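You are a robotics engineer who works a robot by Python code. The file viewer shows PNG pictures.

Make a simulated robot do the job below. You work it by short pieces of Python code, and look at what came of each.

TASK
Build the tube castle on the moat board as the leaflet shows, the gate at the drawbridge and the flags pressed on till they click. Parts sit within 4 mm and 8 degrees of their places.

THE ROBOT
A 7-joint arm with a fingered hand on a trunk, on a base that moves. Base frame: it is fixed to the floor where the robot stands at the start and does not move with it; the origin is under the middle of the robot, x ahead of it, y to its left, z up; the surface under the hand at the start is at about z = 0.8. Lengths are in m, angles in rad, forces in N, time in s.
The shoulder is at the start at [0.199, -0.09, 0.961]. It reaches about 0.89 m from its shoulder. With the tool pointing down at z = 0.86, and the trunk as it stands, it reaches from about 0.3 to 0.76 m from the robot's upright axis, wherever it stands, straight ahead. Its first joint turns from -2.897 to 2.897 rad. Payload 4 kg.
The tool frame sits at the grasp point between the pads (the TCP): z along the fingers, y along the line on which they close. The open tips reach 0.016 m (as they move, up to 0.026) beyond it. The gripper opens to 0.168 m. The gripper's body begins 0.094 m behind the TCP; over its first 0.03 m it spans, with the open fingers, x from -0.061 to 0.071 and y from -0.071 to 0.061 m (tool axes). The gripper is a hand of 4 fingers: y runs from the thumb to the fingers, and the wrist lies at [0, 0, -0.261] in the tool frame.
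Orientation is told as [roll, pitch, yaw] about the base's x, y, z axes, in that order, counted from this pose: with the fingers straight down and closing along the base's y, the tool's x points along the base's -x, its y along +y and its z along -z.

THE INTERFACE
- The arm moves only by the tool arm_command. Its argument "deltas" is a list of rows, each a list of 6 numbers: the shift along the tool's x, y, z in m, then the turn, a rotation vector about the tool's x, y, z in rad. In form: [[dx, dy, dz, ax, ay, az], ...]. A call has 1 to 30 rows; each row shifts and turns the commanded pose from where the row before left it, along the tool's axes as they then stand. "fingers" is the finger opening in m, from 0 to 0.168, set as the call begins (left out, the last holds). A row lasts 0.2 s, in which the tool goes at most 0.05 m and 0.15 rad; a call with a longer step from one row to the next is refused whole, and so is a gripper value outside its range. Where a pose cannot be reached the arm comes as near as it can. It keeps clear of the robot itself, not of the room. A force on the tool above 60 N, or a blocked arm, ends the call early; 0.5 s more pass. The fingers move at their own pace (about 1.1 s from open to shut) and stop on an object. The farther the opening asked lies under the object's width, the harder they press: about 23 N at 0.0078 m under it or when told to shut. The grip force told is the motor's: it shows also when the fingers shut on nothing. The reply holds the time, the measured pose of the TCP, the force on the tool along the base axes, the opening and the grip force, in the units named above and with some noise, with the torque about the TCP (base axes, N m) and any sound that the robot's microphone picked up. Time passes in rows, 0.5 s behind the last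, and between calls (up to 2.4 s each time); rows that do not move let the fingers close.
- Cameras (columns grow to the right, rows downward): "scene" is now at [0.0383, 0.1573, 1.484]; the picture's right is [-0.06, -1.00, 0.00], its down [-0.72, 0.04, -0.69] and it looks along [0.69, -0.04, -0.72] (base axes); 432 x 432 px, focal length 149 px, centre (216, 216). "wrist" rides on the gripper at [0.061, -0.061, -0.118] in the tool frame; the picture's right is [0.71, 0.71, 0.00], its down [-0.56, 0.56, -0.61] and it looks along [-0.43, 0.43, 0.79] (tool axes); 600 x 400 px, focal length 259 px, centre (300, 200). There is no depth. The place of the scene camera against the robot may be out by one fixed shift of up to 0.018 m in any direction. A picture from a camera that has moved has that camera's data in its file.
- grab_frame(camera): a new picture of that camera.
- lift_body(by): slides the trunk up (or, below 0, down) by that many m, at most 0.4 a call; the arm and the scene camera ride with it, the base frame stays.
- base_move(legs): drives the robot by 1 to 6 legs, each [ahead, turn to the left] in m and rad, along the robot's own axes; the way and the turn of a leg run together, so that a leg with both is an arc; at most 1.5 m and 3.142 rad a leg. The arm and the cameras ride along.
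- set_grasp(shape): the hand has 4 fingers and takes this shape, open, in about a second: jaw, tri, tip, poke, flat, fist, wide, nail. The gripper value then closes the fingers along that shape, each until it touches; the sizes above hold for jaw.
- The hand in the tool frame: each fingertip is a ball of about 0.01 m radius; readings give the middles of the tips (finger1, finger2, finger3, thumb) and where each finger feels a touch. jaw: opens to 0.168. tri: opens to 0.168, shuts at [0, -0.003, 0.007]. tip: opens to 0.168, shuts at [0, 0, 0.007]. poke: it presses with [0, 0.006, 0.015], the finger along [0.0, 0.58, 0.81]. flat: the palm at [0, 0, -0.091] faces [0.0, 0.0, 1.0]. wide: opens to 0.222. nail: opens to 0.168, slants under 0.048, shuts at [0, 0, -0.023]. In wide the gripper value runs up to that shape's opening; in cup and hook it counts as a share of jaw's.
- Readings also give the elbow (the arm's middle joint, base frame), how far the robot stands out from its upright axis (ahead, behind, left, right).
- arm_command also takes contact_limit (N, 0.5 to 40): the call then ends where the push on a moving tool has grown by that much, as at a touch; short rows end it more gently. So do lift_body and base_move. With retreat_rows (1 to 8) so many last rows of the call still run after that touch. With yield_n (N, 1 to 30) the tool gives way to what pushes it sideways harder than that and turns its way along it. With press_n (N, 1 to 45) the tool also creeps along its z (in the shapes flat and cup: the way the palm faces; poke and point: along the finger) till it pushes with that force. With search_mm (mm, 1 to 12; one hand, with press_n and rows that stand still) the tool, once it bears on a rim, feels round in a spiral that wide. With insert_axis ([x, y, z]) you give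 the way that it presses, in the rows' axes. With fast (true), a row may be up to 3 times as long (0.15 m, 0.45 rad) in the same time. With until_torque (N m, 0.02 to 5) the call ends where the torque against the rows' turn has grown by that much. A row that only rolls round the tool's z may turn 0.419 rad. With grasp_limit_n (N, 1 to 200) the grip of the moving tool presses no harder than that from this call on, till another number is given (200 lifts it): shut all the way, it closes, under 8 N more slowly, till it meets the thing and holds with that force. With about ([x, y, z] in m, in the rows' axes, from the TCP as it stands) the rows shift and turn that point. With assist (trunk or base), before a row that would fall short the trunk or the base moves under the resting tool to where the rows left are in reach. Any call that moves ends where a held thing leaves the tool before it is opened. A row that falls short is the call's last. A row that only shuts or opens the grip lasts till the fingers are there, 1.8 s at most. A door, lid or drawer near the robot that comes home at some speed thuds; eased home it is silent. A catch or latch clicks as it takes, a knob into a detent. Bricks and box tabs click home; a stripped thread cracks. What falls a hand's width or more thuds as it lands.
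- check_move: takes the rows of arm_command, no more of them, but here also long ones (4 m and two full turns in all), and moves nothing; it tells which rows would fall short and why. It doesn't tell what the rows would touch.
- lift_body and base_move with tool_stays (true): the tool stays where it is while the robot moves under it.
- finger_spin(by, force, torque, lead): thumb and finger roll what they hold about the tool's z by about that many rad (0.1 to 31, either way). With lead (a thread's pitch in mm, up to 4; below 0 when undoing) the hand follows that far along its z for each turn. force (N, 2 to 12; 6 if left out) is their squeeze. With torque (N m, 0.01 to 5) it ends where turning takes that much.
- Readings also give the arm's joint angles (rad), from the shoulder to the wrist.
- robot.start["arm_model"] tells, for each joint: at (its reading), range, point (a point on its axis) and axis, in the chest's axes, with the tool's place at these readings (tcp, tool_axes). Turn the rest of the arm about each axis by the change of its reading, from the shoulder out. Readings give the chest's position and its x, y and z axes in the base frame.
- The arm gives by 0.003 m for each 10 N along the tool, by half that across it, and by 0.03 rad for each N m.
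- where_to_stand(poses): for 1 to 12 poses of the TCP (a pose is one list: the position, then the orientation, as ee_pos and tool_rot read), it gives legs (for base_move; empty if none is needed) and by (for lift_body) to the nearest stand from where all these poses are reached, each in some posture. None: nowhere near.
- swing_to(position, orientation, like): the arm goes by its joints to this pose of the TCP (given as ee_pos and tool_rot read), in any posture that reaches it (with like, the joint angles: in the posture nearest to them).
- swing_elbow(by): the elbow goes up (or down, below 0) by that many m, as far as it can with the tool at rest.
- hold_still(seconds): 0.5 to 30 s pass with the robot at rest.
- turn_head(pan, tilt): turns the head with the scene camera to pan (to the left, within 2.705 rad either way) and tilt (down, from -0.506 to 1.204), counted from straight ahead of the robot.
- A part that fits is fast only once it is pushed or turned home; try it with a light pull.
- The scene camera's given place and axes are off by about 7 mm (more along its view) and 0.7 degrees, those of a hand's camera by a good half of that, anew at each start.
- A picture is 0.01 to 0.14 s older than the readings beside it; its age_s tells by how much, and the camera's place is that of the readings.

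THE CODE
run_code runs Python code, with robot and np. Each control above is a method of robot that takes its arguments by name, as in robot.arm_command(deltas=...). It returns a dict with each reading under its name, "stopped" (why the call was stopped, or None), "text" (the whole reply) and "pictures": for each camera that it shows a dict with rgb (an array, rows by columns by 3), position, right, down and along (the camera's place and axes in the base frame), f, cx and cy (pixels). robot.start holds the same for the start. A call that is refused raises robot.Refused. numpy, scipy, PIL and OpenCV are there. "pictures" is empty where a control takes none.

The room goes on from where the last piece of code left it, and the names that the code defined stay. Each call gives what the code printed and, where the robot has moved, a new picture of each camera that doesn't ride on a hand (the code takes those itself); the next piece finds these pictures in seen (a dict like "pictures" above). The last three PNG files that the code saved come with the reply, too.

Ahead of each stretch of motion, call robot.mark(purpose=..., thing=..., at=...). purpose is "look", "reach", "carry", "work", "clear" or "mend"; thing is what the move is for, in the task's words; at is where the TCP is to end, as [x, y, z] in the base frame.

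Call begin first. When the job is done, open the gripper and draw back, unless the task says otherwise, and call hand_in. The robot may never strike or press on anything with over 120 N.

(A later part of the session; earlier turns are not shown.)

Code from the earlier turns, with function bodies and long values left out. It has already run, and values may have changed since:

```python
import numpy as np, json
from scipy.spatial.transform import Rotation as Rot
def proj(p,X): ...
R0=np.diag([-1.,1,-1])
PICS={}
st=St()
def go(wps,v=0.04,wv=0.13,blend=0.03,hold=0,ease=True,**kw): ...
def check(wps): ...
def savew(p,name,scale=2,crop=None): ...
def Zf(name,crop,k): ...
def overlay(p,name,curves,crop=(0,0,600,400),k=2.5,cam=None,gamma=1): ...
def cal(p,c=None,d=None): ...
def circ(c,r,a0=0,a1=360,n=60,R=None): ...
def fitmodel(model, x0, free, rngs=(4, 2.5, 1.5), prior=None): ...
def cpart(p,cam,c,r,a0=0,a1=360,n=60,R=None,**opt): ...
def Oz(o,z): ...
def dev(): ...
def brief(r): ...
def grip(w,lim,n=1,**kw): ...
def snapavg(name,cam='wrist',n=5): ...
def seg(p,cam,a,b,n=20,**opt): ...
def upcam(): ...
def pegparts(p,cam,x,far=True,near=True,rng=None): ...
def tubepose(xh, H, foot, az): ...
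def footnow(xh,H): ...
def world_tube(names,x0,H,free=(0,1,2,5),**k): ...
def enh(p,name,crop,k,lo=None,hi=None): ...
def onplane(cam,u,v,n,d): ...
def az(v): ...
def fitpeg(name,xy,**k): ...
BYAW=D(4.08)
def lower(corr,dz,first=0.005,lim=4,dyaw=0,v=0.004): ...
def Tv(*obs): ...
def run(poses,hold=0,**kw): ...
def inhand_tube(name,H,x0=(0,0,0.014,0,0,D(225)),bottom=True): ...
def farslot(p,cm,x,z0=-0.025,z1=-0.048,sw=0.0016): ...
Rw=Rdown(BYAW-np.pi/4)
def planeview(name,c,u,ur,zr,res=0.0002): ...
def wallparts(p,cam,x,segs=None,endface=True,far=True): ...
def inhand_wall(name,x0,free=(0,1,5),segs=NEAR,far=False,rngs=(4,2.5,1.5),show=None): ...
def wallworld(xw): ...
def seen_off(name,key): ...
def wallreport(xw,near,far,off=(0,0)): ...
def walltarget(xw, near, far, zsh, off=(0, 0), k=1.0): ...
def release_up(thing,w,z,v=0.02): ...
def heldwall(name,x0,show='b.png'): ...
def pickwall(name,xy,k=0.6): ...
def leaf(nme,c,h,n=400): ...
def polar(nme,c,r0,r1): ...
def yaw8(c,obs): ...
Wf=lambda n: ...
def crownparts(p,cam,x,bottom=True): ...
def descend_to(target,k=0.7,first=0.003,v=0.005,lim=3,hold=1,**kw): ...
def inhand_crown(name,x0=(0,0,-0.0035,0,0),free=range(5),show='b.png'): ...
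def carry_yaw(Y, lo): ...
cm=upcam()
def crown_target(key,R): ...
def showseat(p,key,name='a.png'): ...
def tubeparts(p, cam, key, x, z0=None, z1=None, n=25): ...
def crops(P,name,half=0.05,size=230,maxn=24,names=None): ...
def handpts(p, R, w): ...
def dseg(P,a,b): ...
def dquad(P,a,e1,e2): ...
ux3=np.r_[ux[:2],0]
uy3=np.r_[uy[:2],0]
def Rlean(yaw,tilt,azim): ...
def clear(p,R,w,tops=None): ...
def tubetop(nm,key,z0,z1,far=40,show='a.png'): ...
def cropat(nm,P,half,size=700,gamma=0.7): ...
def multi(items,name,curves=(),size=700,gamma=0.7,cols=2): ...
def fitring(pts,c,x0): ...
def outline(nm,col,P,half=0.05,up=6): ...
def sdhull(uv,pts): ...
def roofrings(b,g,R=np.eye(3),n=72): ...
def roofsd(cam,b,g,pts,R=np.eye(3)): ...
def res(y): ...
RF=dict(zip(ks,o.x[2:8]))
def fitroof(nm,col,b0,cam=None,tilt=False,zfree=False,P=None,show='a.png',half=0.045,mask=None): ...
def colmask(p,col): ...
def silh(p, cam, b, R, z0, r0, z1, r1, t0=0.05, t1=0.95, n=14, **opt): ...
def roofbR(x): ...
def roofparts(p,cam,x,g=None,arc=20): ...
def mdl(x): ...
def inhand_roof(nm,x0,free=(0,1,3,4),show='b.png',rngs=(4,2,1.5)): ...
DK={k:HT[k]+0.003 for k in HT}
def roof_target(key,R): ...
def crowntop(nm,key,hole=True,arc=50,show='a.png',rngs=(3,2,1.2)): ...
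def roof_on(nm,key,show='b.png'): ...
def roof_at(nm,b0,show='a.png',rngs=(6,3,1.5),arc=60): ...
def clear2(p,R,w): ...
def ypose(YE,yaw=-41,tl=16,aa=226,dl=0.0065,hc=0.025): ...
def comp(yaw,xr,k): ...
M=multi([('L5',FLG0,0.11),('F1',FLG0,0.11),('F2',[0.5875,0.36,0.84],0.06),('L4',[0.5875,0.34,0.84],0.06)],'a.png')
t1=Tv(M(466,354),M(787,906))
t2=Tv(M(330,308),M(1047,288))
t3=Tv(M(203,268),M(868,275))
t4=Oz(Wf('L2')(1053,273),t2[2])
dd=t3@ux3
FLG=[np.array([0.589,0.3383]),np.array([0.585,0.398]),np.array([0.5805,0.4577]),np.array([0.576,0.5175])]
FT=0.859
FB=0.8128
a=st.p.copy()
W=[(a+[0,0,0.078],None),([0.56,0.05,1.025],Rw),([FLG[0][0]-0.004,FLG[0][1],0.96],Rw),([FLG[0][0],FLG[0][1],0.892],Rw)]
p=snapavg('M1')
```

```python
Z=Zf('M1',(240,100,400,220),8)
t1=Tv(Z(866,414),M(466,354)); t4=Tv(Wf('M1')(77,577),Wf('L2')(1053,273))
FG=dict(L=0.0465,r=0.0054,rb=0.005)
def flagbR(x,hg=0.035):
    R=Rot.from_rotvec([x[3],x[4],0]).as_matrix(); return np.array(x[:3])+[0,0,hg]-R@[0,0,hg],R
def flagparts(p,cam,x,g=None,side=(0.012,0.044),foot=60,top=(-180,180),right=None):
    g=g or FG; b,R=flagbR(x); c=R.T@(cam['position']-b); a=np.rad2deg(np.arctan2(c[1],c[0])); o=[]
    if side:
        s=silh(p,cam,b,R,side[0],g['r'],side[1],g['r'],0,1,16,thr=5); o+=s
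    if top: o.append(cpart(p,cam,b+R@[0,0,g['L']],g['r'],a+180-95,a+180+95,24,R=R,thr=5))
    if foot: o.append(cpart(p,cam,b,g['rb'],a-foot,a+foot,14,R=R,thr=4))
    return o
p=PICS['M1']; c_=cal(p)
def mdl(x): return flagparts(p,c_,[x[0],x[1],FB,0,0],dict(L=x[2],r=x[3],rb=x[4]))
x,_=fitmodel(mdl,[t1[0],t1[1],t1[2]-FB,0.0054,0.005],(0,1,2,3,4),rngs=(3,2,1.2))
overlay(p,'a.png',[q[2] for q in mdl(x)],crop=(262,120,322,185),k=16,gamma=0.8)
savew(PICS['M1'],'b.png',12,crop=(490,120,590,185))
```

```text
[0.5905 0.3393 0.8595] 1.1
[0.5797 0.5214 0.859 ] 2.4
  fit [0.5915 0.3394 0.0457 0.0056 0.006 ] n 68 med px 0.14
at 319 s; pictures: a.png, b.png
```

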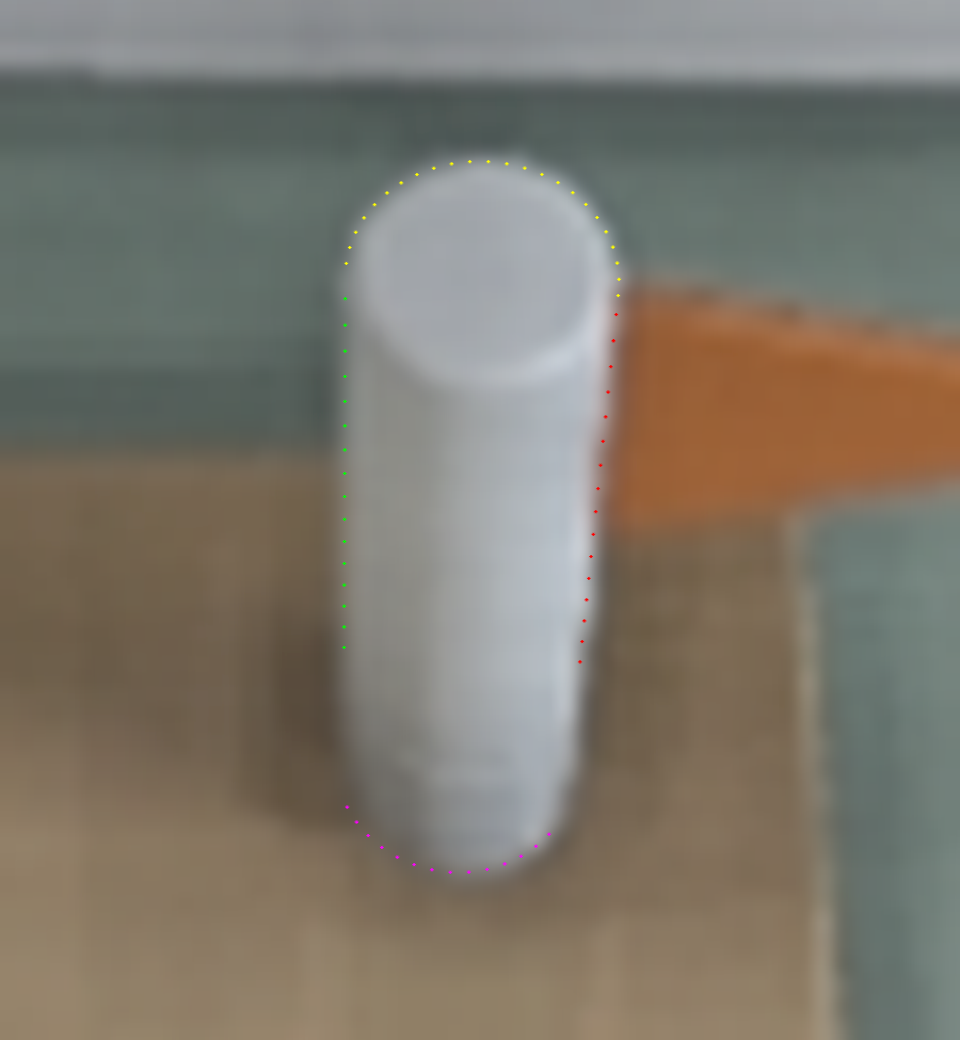

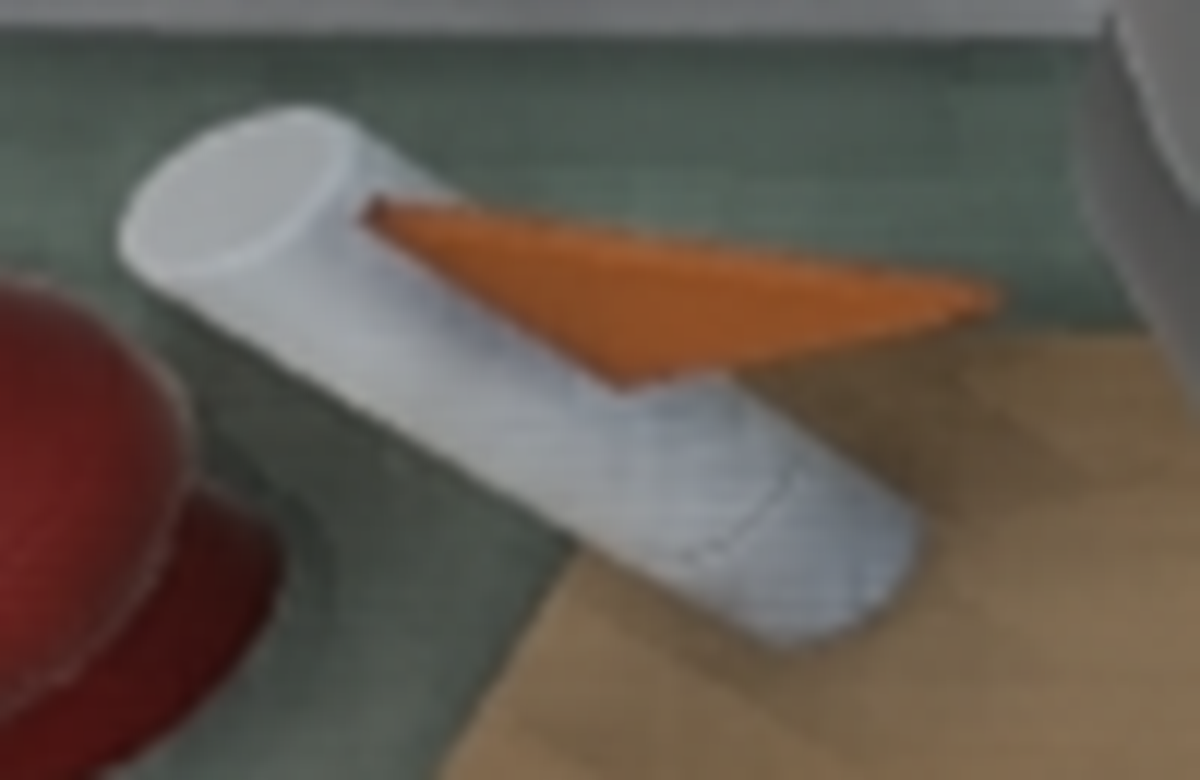

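```python
FG.update(L=0.0465,r=0.0056,rb=0.0056); FB=0.8122
def flag_at(nm,xy,show='a.png',rngs=(4,2,1.2),**kw):
    p=PICS[nm]; c_=cal(p); x,_=fitmodel(lambda x:flagparts(p,c_,x,**kw),[xy[0],xy[1],FB,0,0],(0,1),rngs=rngs)
    u,v=proj(c_,(x[:3]+[0,0,0.025])[None])[0]
    if show: overlay(p,show,[q[2] for q in flagparts(p,c_,x,**kw)],crop=(int(u-50),int(v-50),int(u+50),int(v+50)),k=10,gamma=0.8)
    return x[:2]
f1=flag_at('M1',x[:2],show=None)
FZ=0.8525
r=descend_to([f1[0],f1[1],FZ],k=0.6,first=0.008,v=0.006,lim=3,fingers=0.03)
p=snapavg('M2'); f1b=flag_at('M2',f1,foot=40); print(f1b-st.mp[:2], st.mp[2]); savew(p,'c.png',2.5)
```

```text
fit [0.5914 0.3394 0.8122 0.     0.    ] n 68 med px 0.15
t 321.2 pos [0.5895, 0.3391, 0.854] rot [-0.003, -0.003, -0.713] F [-0.2, -1.0, -1.0] T [0.04, -0.01, -0.02] w 0.0291 gf 0.0 stop None
   meas-cmd mm [-1.7  0.9 -0.5] [-1.1  0.7 -0.2] mrad [-3.7 -0.8  2. ]
  fit [0.591  0.3402 0.8122 0.     0.    ] n 67 med px 0.21
[0.0012 0.0012] 0.8541439526689281
at 321 s; pictures: scene, a.png, c.png
```

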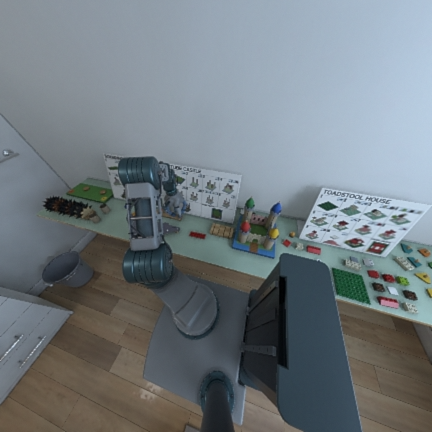

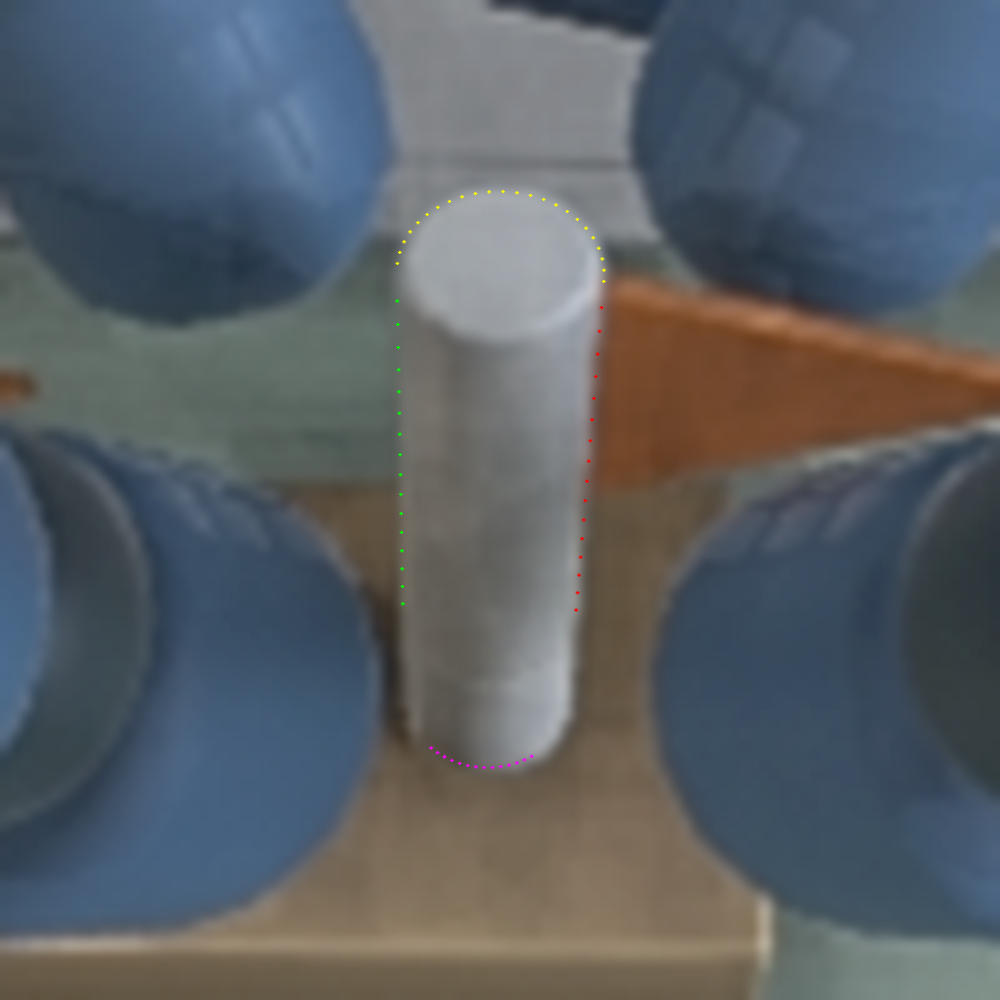

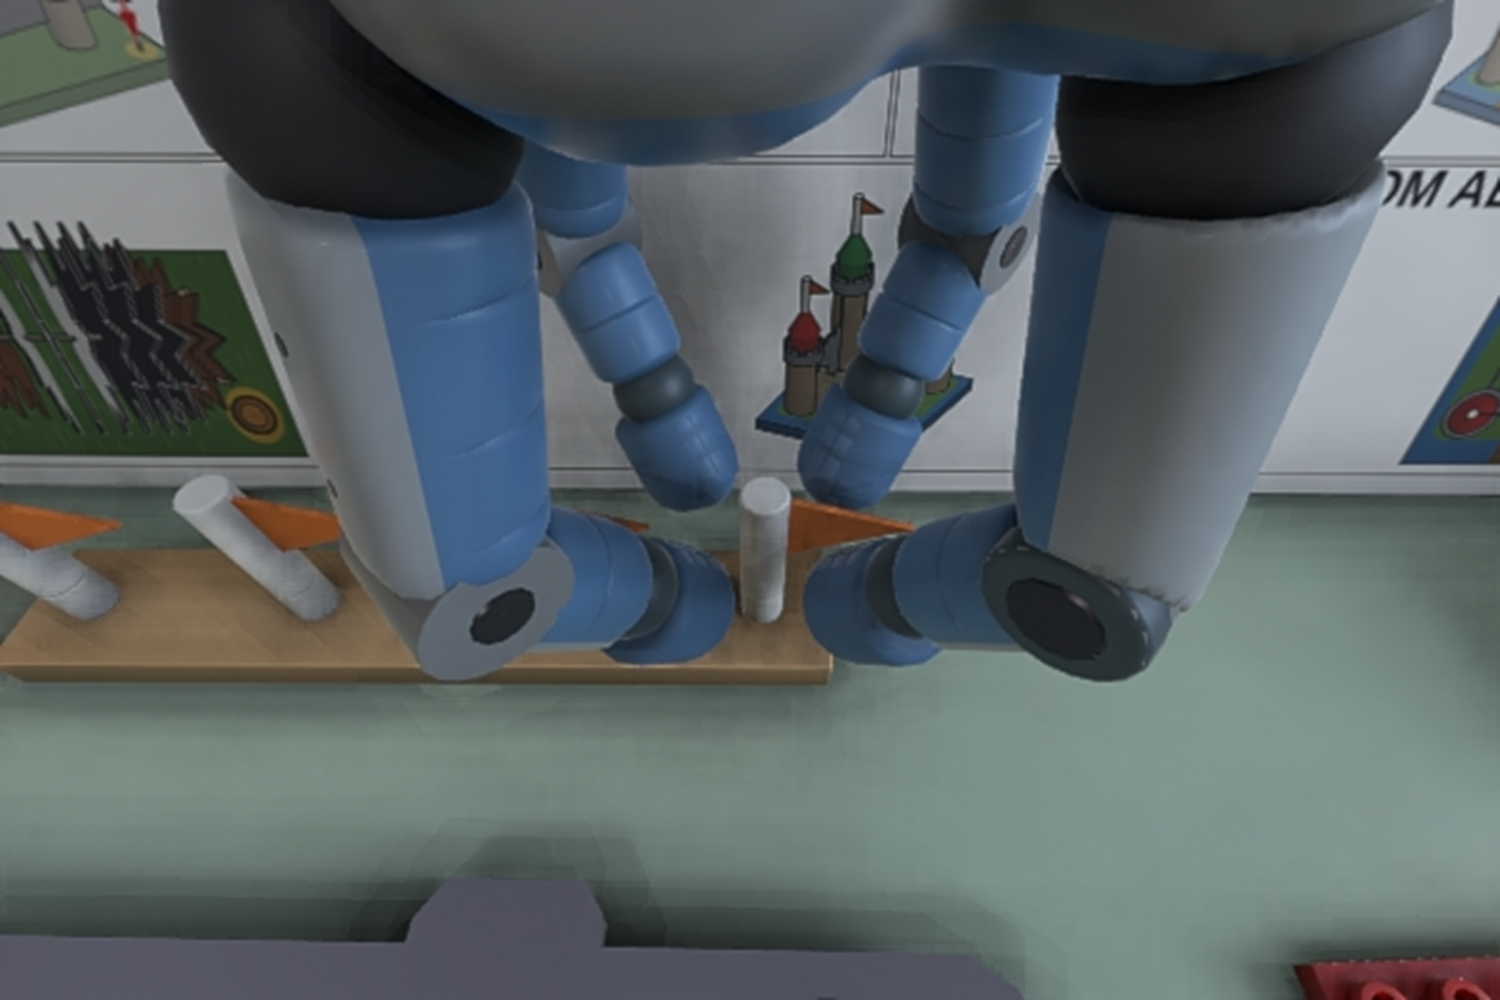

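```python
r=run([(st.p+[0.001,0.001,-0.001],st.R)],hold=0)
r=grip(0.0,7.5)
p=snapavg('M3'); savew(p,'c.png',2.5); savew(p,'a.png',11,crop=(243,120,343,220))
```

```text
t 321.7 pos [0.5898, 0.338, 0.8518] rot [-0.003, -0.003, -0.711] F [0.1, 0.3, 0.3] T [0.03, 0.01, -0.03] w 0.0291 gf 0.0 stop None
   meas-cmd mm [-2.4 -1.2 -1.7] [-1.6 -0.2 -2.2] mrad [-4.3 -0.7  3.6]
t 323.0 pos [0.5897, 0.3381, 0.8522] rot [-0.003, -0.003, -0.711] F [0.0, -1.0, -0.2] T [0.03, 0.01, -0.02] w 0.005 gf 7.5 stop None
    ['mean force: [-0.16, -0.14, 0.32]', 'touch: [[0.0055, 0.0002, 0.0068], [0.0003, 0.006, 0.007], [-0.0061, -0.0012, 0.007], [-0.0007, -0.0059, 0.0072]]']
   meas-cmd mm [-2.5 -1.1 -1.3] [-1.8 -0.1 -1.9] mrad [-4.1 -0.9  3.6]
    tips [[0.0128, -0.0002, 0.0074], [0.0004, 0.0123, 0.0074], [-0.0129, -0.0007, 0.0071], [0.0004, -0.0138, 0.0061]]
at 323 s; pictures: scene, c.png, a.png
```

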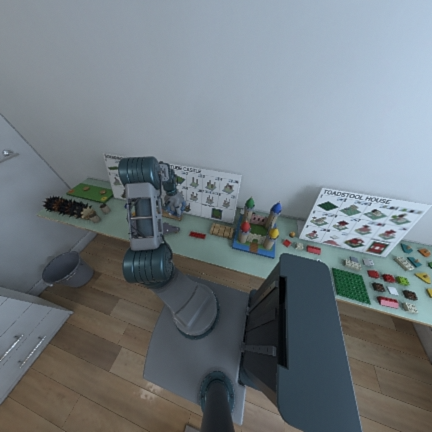

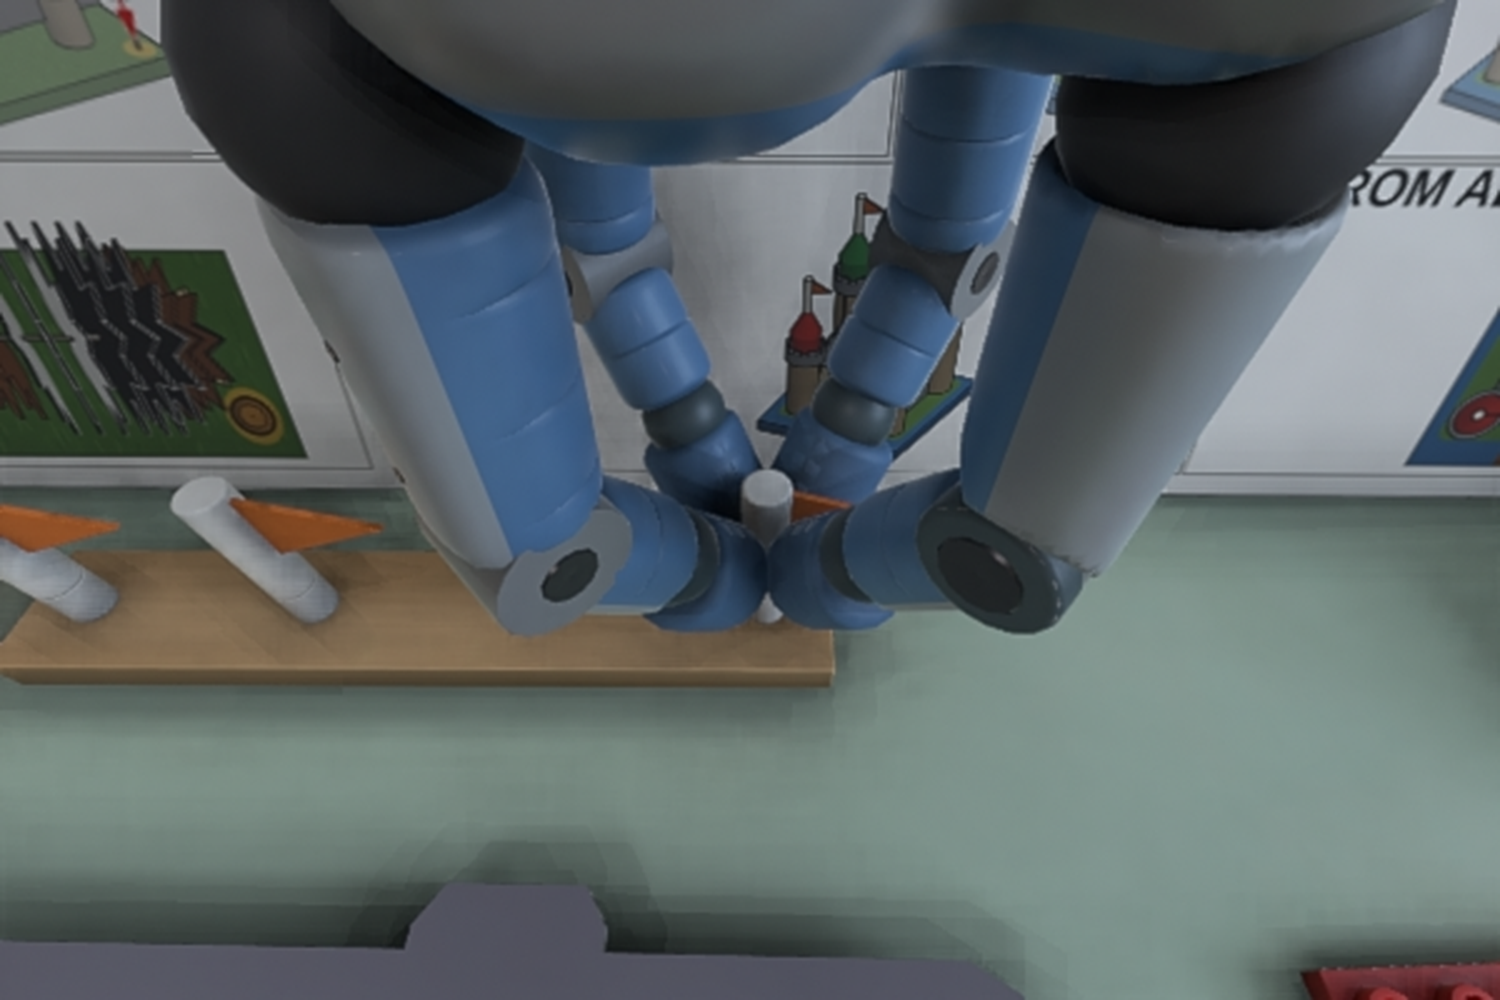

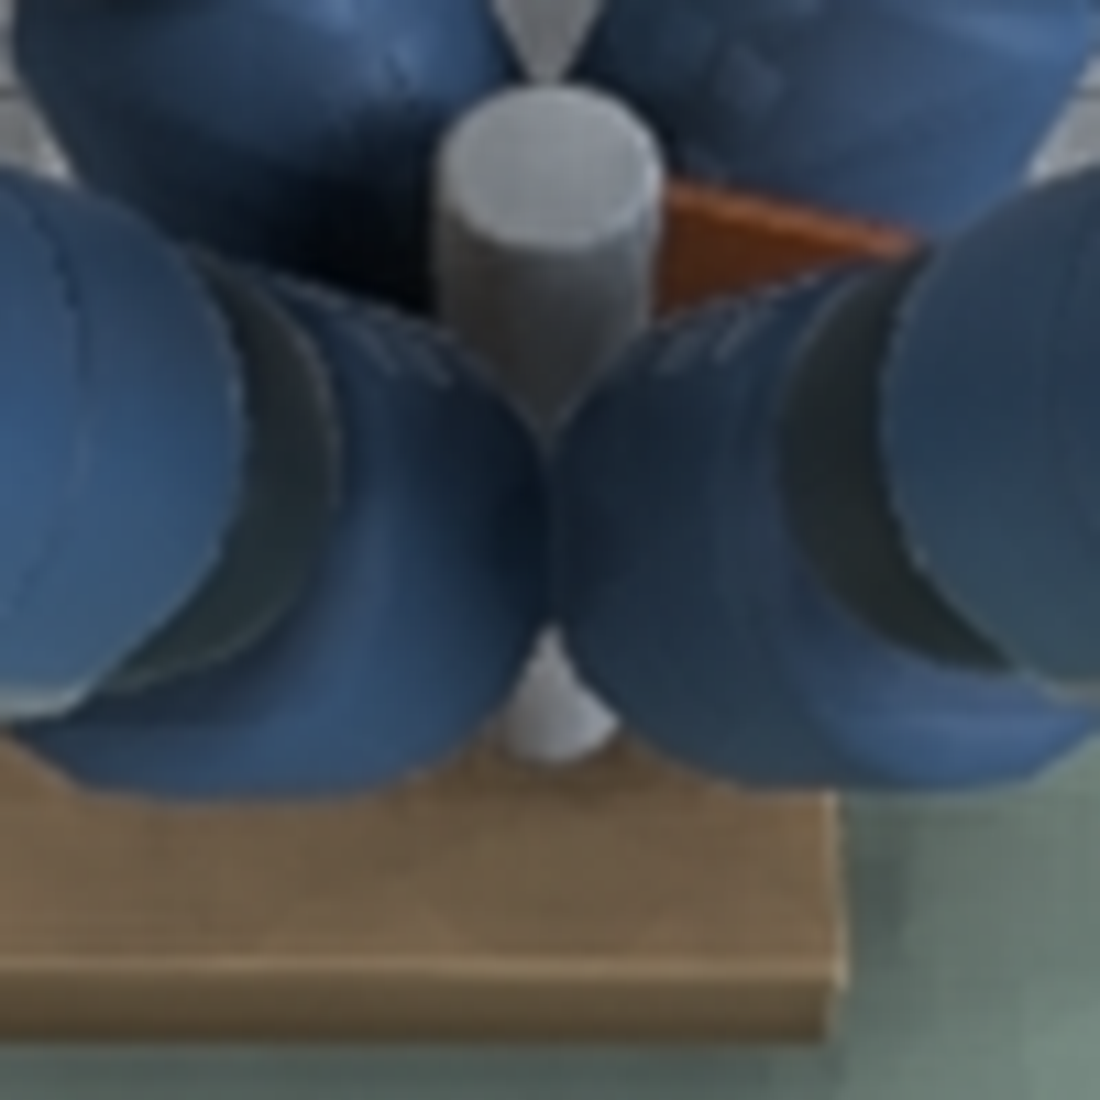

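```python
def inhand_flag(nm,x0,free=(0,1,3,4),show='b.png',rngs=(3,2,1.2),foot=42):
    p=PICS[nm]
    def mdl(x):
        b,R=flagbR(x); c=R.T@(cm['position']-b); a=np.rad2deg(np.arctan2(c[1],c[0]))
        return [cpart(p,cm,b+R@[0,0,FG['L']],FG['r'],a+180-100,a+180+100,30,R=R,thr=8,pol=-1),cpart(p,cm,b,FG['rb'],a-foot,a+foot,24,R=R,thr=3)]
    x,_=fitmodel(mdl,x0,free,rngs=rngs); b,R=flagbR(x)
    print('   flag foot mm',(b*1000).round(1),'tilt mrad',(x[3:5]*1000).round(0))
    if show: overlay(p,show,[proj(cm,q[2]) for q in mdl(x)],crop=(253,125,333,220),k=11,gamma=0.8)
    return x
zf=FB-st.mp[2]; xf=inhand_flag('M3',[0.0005,0.0005,zf,0,0],show='a.png')
robot.mark(purpose='carry',thing='first flag',at=[0.699,-0.203,1.056])
r=go([(st.p+[0,0,0.018],None)],v=0.005,blend=0,ease=False,contact_limit=6,fingers=0.0,grasp_limit_n=14)
p=snapavg('M4'); xf=inhand_flag('M4',xf)
```

```text
fit [ 0.0007  0.0013 -0.0397 -0.0446  0.0215] n 53 med px 0.12
   flag foot mm [ -0.   -0.3 -39.7] tilt mrad [-45.  22.]
t 324.2 pos [0.5909, 0.3396, 0.8717] rot [-0.001, -0.005, -0.711] F [-0.1, 0.0, -0.7] T [-0.02, 0.0, 0.01] w 0.0069 gf 9.4 stop None
    ['touch: [[0.0057, -0.0002, 0.0072], [-0.0002, 0.0053, 0.0052], [-0.0048, -0.0008, 0.0054], [-0.0003, -0.0053, 0.0059]]']
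   meas-cmd mm [-1.3  0.4  0.2] [ 0.4  2.  -0.8] mrad [-3.8 -2.3  2.8]
  fit [ 0.0013  0.0021 -0.0397 -0.0493  0.031 ] n 54 med px 0.07
   flag foot mm [  0.2   0.4 -39.6] tilt mrad [-49.  31.]
at 324 s; pictures: scene, a.png, b.png
```

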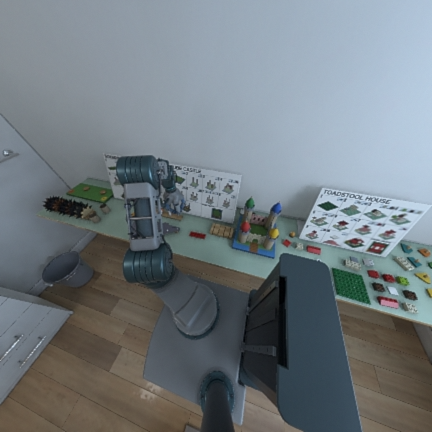

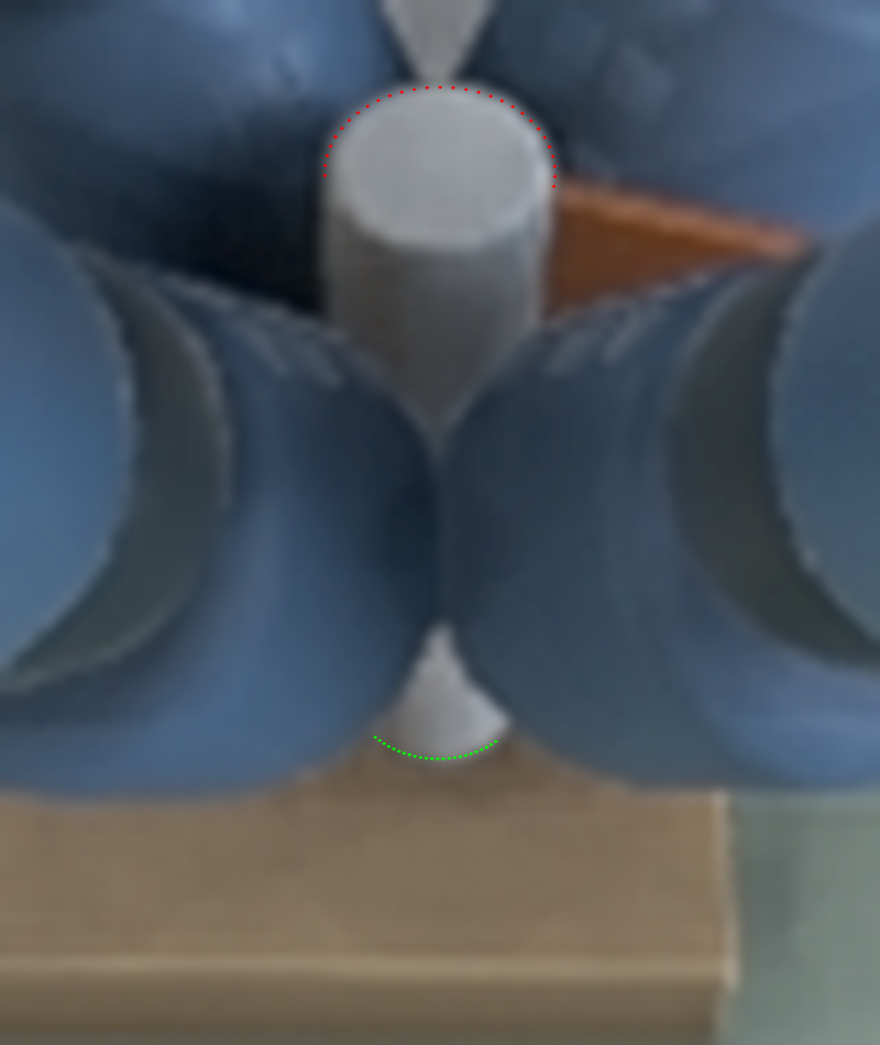

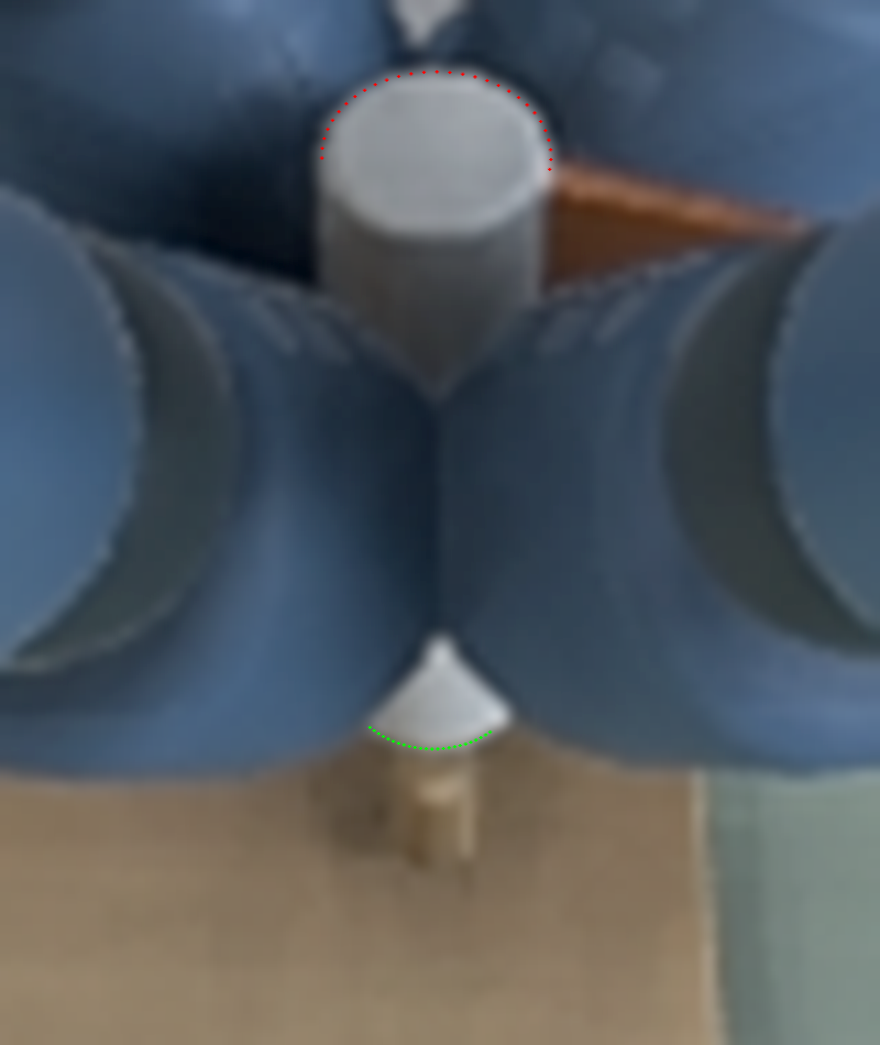

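```python
xf[2]=-0.0384; xf=inhand_flag('M4',xf,show=None)
PINZ={k:DK[k]-RF['zd']+RF['zt']+0.0005 for k in DK}; print(PINZ)
RPOS={'BL':np.array([0.6888,-0.0676]),'BR':np.array([0.6987,-0.2033]),'FR':np.array([0.5638,-0.2116]),'FL':np.array([0.5547,-0.0774])}
def flag_target(key,R,xy=None):
    b,_=flagbR(xf); off=R@R0@b; xy=RPOS[key] if xy is None else xy; return np.r_[xy-off[:2],PINZ[key]-off[2]]
YF=np.rad2deg(BYAW)-45
Rf=comp(YF,xf,1.0); print('axis',Rf@R0@flagbR(xf)[1]@[0,0,1])
tg=flag_target('BR',Rf); print(tg)
robot.mark(purpose='carry',thing='first flag',at=tg.round(4).tolist())
a=st.p.copy()
W=[(a+[-0.005,0,0.08],None),([0.60,0.17,1.07],Rf),([0.665,-0.08,1.10],Rf),([tg[0],tg[1],1.102],Rf),([tg[0],tg[1],tg[2]+0.024],Rf)]
check(W+[(tg,Rf)])
r=go(W,v=0.042,blend=0.02,hold=3)
p=snapavg('M5'); savew(p,'c.png',2.5); xf=inhand_flag('M5',xf)
z0=DK['BR']-RF['zd']+0.0005
overlay(p,'a.png',[*roofrings([*RPOS['BR'],z0],RF,n=40),circ([*RPOS['BR'],PINZ['BR']+0.011],0.0026,n=12)],crop=(238,80,348,190),k=10,gamma=0.7)
```

```text
fit [ 0.0005  0.0014 -0.0384 -0.0408  0.0216] n 54 med px 0.07
   flag foot mm [ -0.3  -0.  -38.4] tilt mrad [-41.  22.]
{'FL': np.float64(0.9810555434464973), 'FR': np.float64(0.9810555434464973), 'BL': np.float64(1.016055543446497), 'BR': np.float64(1.016055543446497)}
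axis [ 0. -0.  1.]
[ 0.6973 -0.2041  1.0544]
would fall short: row 4 (row 4: the arm can't take that pose from this posture; short by 0.008 m and 0.0 rad; another posture of the arm reaches the last pose; with assist the robot looks for a place from which the rows are in reach)
fingertips at the last pose, as now bent (base frame): [[0.688, -0.196, 1.048], [0.706, -0.194, 1.048], [0.707, -0.211, 1.049], [0.69, -0.213, 1.048]]
t 328.7 pos [0.6993, -0.2028, 1.0772] rot [0.041, -0.026, -0.711] F [1.0, 0.6, 0.4] T [0.01, -0.02, 0.01] w 0.0066 gf 13.6 stop None
    ['mean force: [0.08, -0.06, -0.7]', 'touch: [[0.0054, 0.0007, 0.0061], [-0.0005, 0.006, 0.006], [-0.0062, 0.0, 0.0063], [-0.0004, -0.0044, 0.0058]]']
   meas-cmd mm [ 2.   1.3 -1.2] [ 1.2  2.1 -1.1] mrad [-3.3 -4.   4.2]
  fit [ 0.0009  0.0017 -0.0384 -0.0334  0.0206] n 50 med px 0.16
   flag foot mm [  0.1   0.5 -38.4] tilt mrad [-33.  21.]
at 329 s; pictures: scene, c.png, b.png, a.png
```

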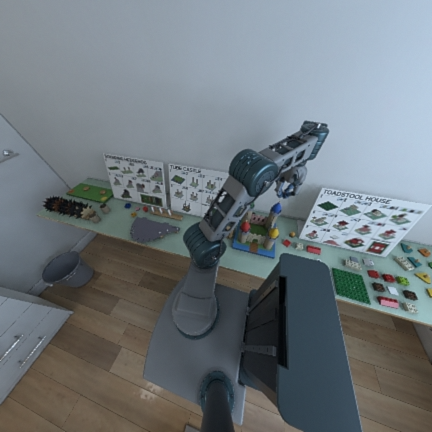

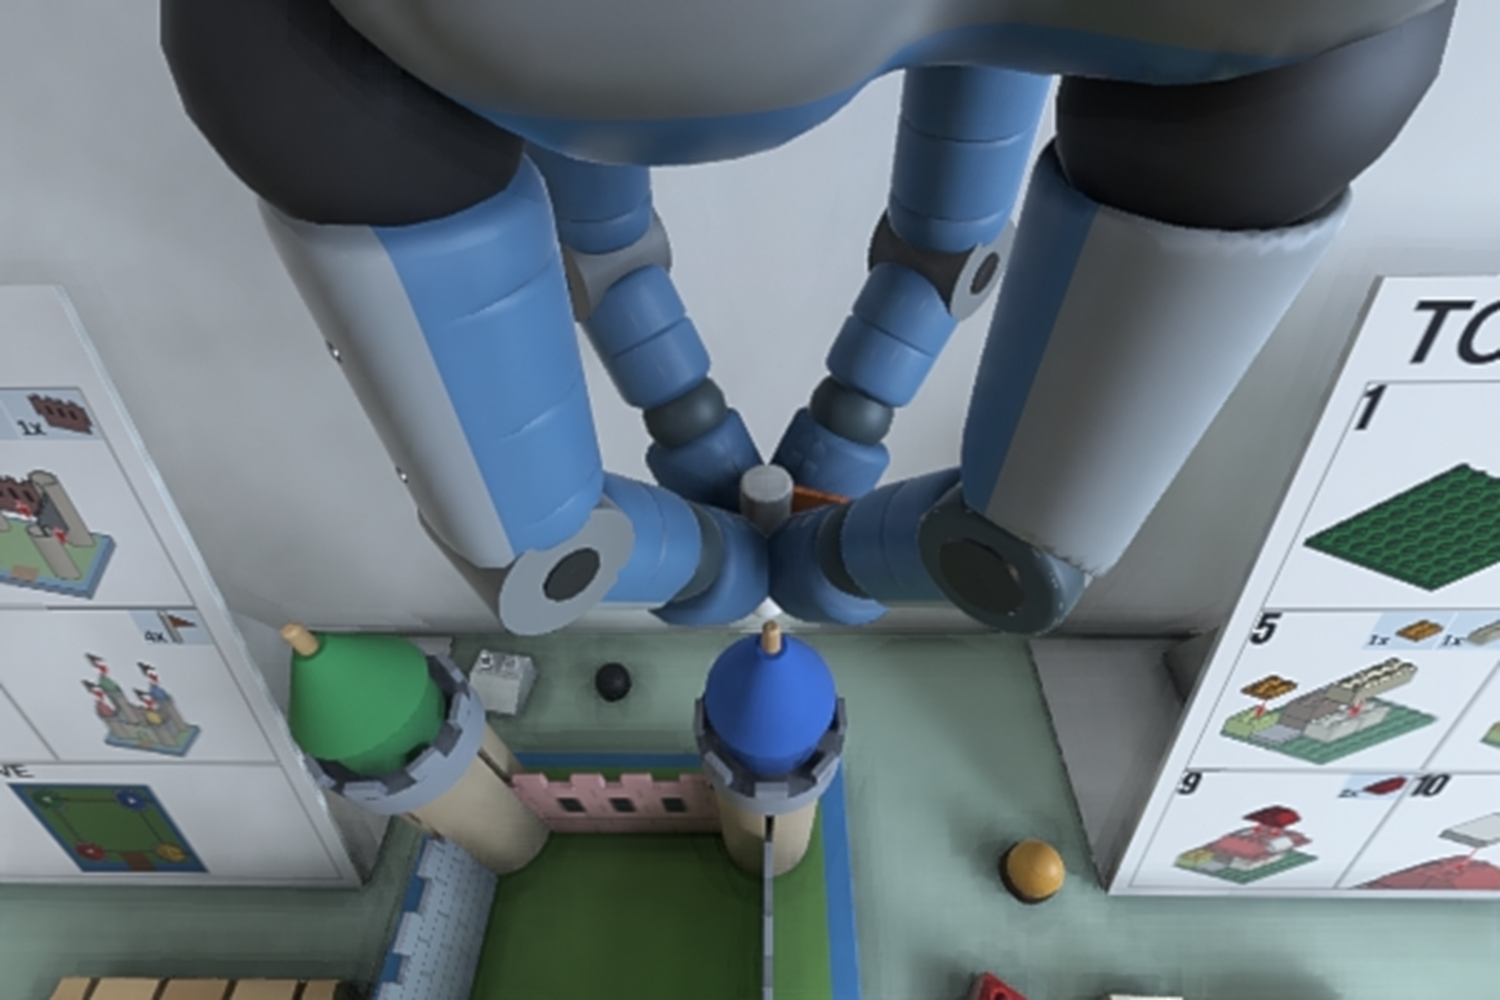

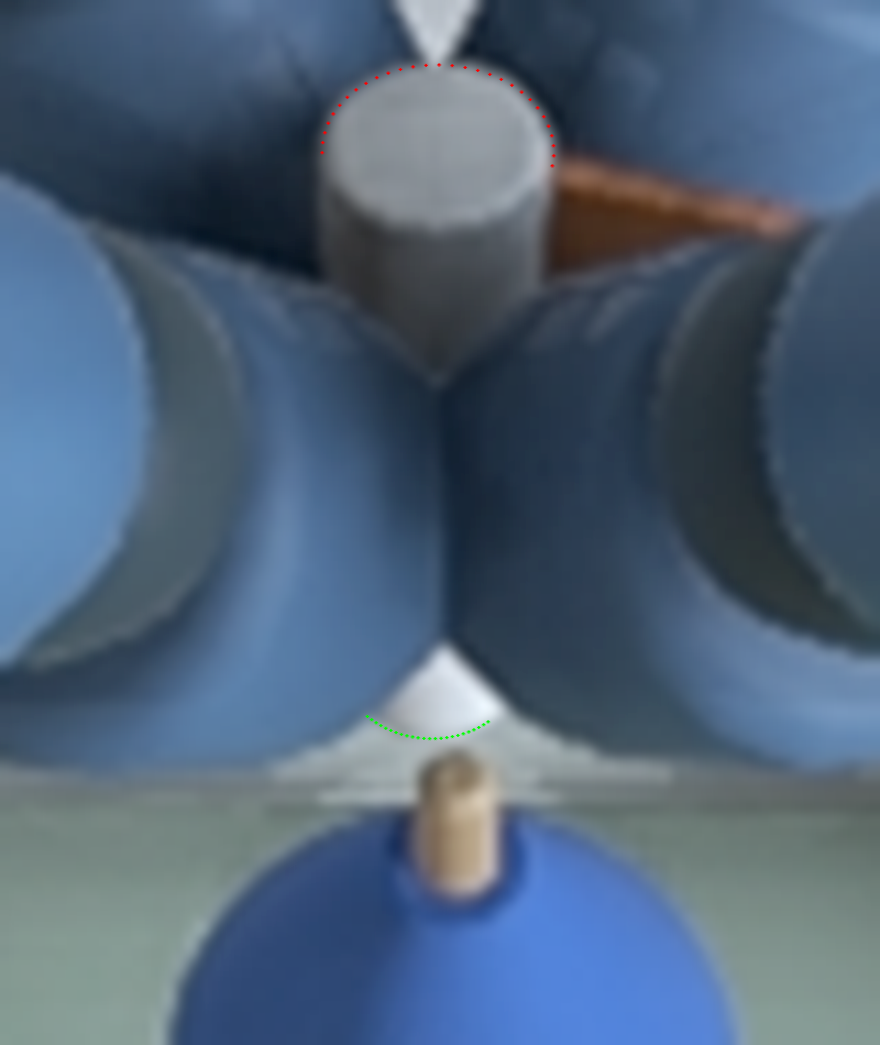

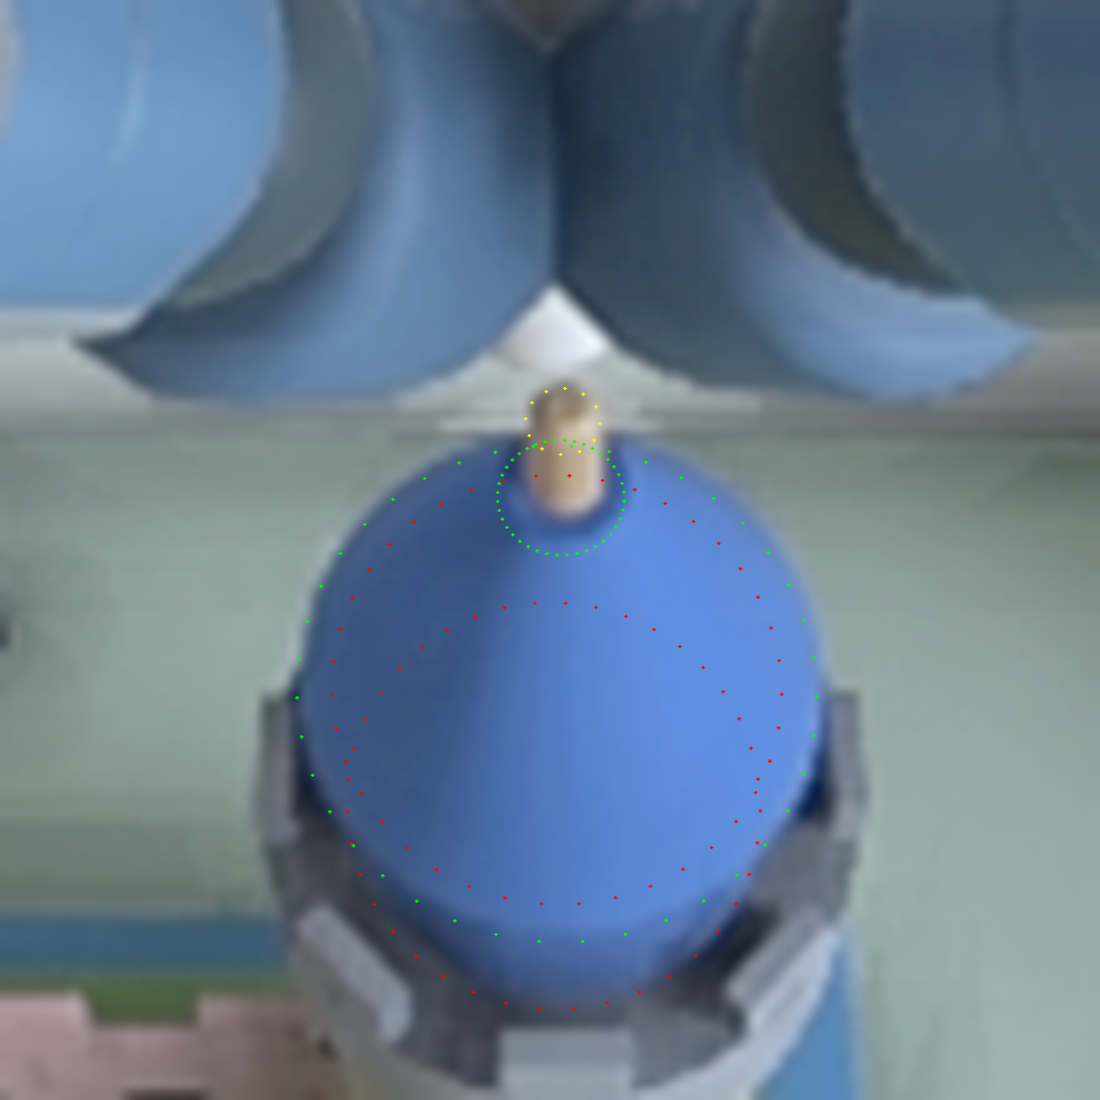

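```python
def pinparts(p,cam,x,key,pin=(0.001,0.008),eave=(80,150),base=True):
    b=np.array([x[0],x[1],DK[key]-RF['zd']+0.0005]); R=np.eye(3); c=cam['position']-b; a=np.rad2deg(np.arctan2(c[1],c[0])); o=[]
    if eave: o+=[cpart(p,cam,b+[0,0,RF['ze']],RF['re'],a+eave[0],a+eave[1],20,thr=5),cpart(p,cam,b+[0,0,RF['ze']],RF['re'],a-eave[1],a-eave[0],20,thr=5)]
    if pin: o+=silh(p,cam,b,R,RF['zt']+pin[0],RF['rp'],RF['zt']+pin[1],RF['rp'],0,1,8,thr=5)
    if base: o+=[cpart(p,cam,b+[0,0,RF['zt']],RF['rp'],a-60,a+60,12,thr=5)]
    return o
def pin_at(nm,key,show='a.png',rngs=(3,2,1.2),x0=None,**kw):
    p=PICS[nm]; c_=cal(p); x,_=fitmodel(lambda x:pinparts(p,c_,x,key,**kw),RPOS[key] if x0 is None else x0,(0,1),rngs=rngs)
    if show:
        b,R=flagbR(xf)
        overlay(p,show,[q[2] for q in pinparts(p,c_,x,key,**kw)]+[proj(cm,circ(b,FG['rb'],n=24,R=R))],crop=(253,100,333,180),k=14,gamma=0.8)
    print('   pin seen-known',((x-RPOS[key])*1000).round(1)); return x
e1=pin_at('M5','BR',pin=None,base=False,show=None); e2=pin_at('M5','BR',eave=None,show=None); e3=pin_at('M5','BR')
print(flag_target('BR',st.mR,e2)-st.mp)
```

```text
fit [ 0.7001 -0.2036] n 40 med px 0.08
   pin seen-known [ 1.4 -0.3]
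  fit [ 0.7    -0.2035] n 27 med px 0.11
   pin seen-known [ 1.3 -0.2]
  fit [ 0.7    -0.2036] n 67 med px 0.1
   pin seen-known [ 1.3 -0.3]
[-0.0012 -0.0019 -0.0229]
at 329 s; pictures: a.png
```

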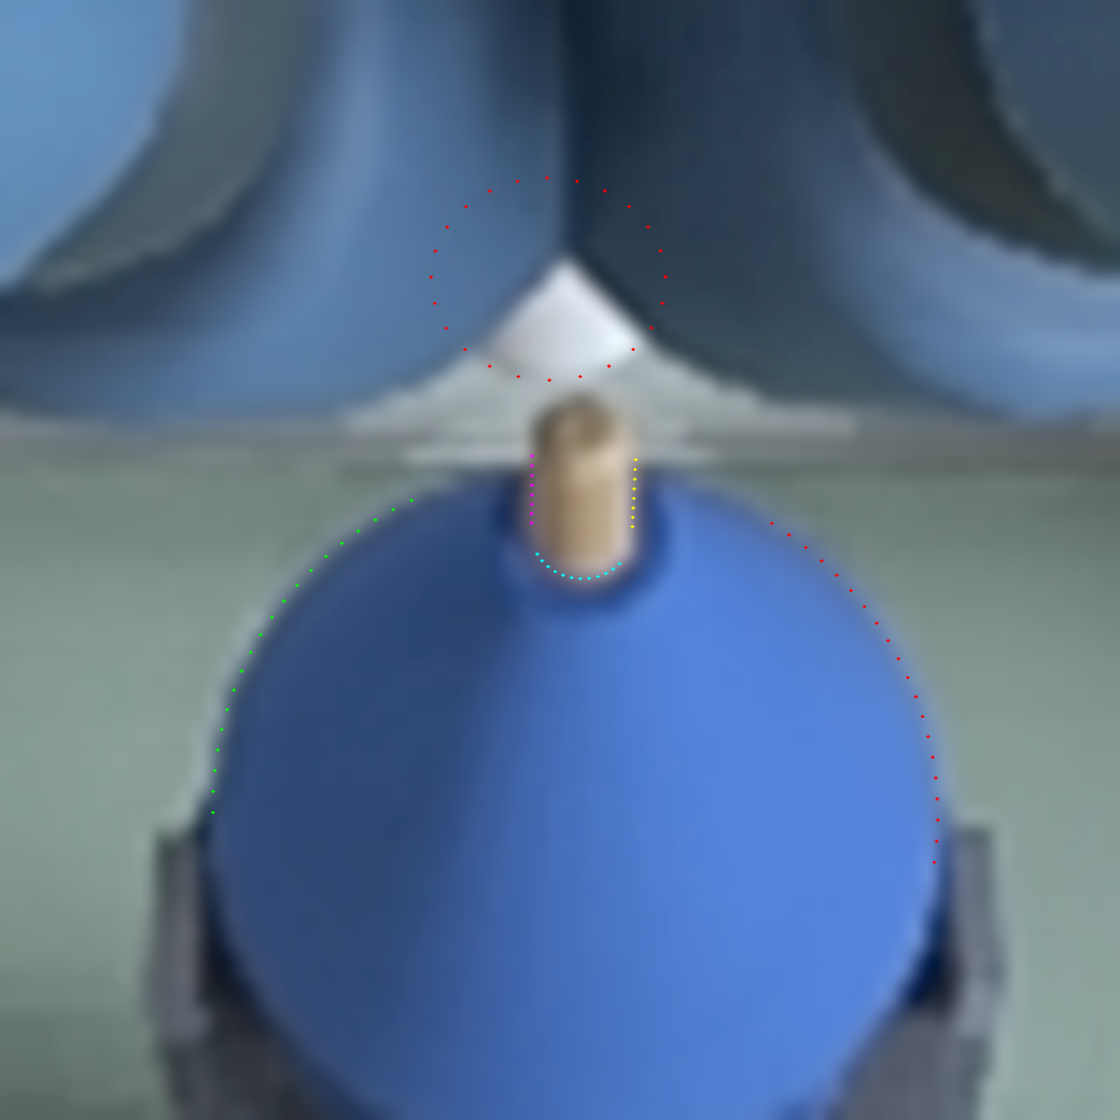

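```python
r=go([(st.p+[-0.0008,-0.0011,-0.003],None),(st.p+[-0.0008,-0.0011,-0.0085],None)],v=0.004,blend=0,ease=False,contact_limit=3)
p=snapavg('M6',n=8); xf[2]=-0.038; xf=inhand_flag('M6',xf,foot=30)
e=pin_at('M6','BR',pin=(0.001,0.005),eave=(80,125),x0=e3); print(flag_target('BR',st.mR,e)-st.mp, st.mp-st.p)
```

```text
t 329.7 pos [0.6963, -0.2034, 1.0702] rot [0.041, -0.028, -0.711] F [-0.1, -0.6, 0.0] T [-0.01, -0.04, 0.02] w 0.0066 gf 15.0 stop None
    ['touch: [[0.0045, -0.0001, 0.0058], [0.0002, 0.006, 0.0059], [-0.0061, 0.0006, 0.006], [-0.0001, -0.0052, 0.0051]]']
   meas-cmd mm [-0.2  1.8  0.3] [-0.1  1.5 -0.1] mrad [-4.  -4.3  3.6]
  fit [ 0.0006  0.0015 -0.038  -0.0281  0.0192] n 52 med px 0.12
   flag foot mm [ -0.1   0.5 -38. ] tilt mrad [-28.  19.]
  fit [ 0.6991 -0.2035] n 67 med px 0.12
   pin seen-known [ 0.4 -0.2]
[ 0.0006 -0.0009 -0.016 ] [-0.0001  0.0017  0.0001]
at 330 s; pictures: scene, b.png, a.png
```

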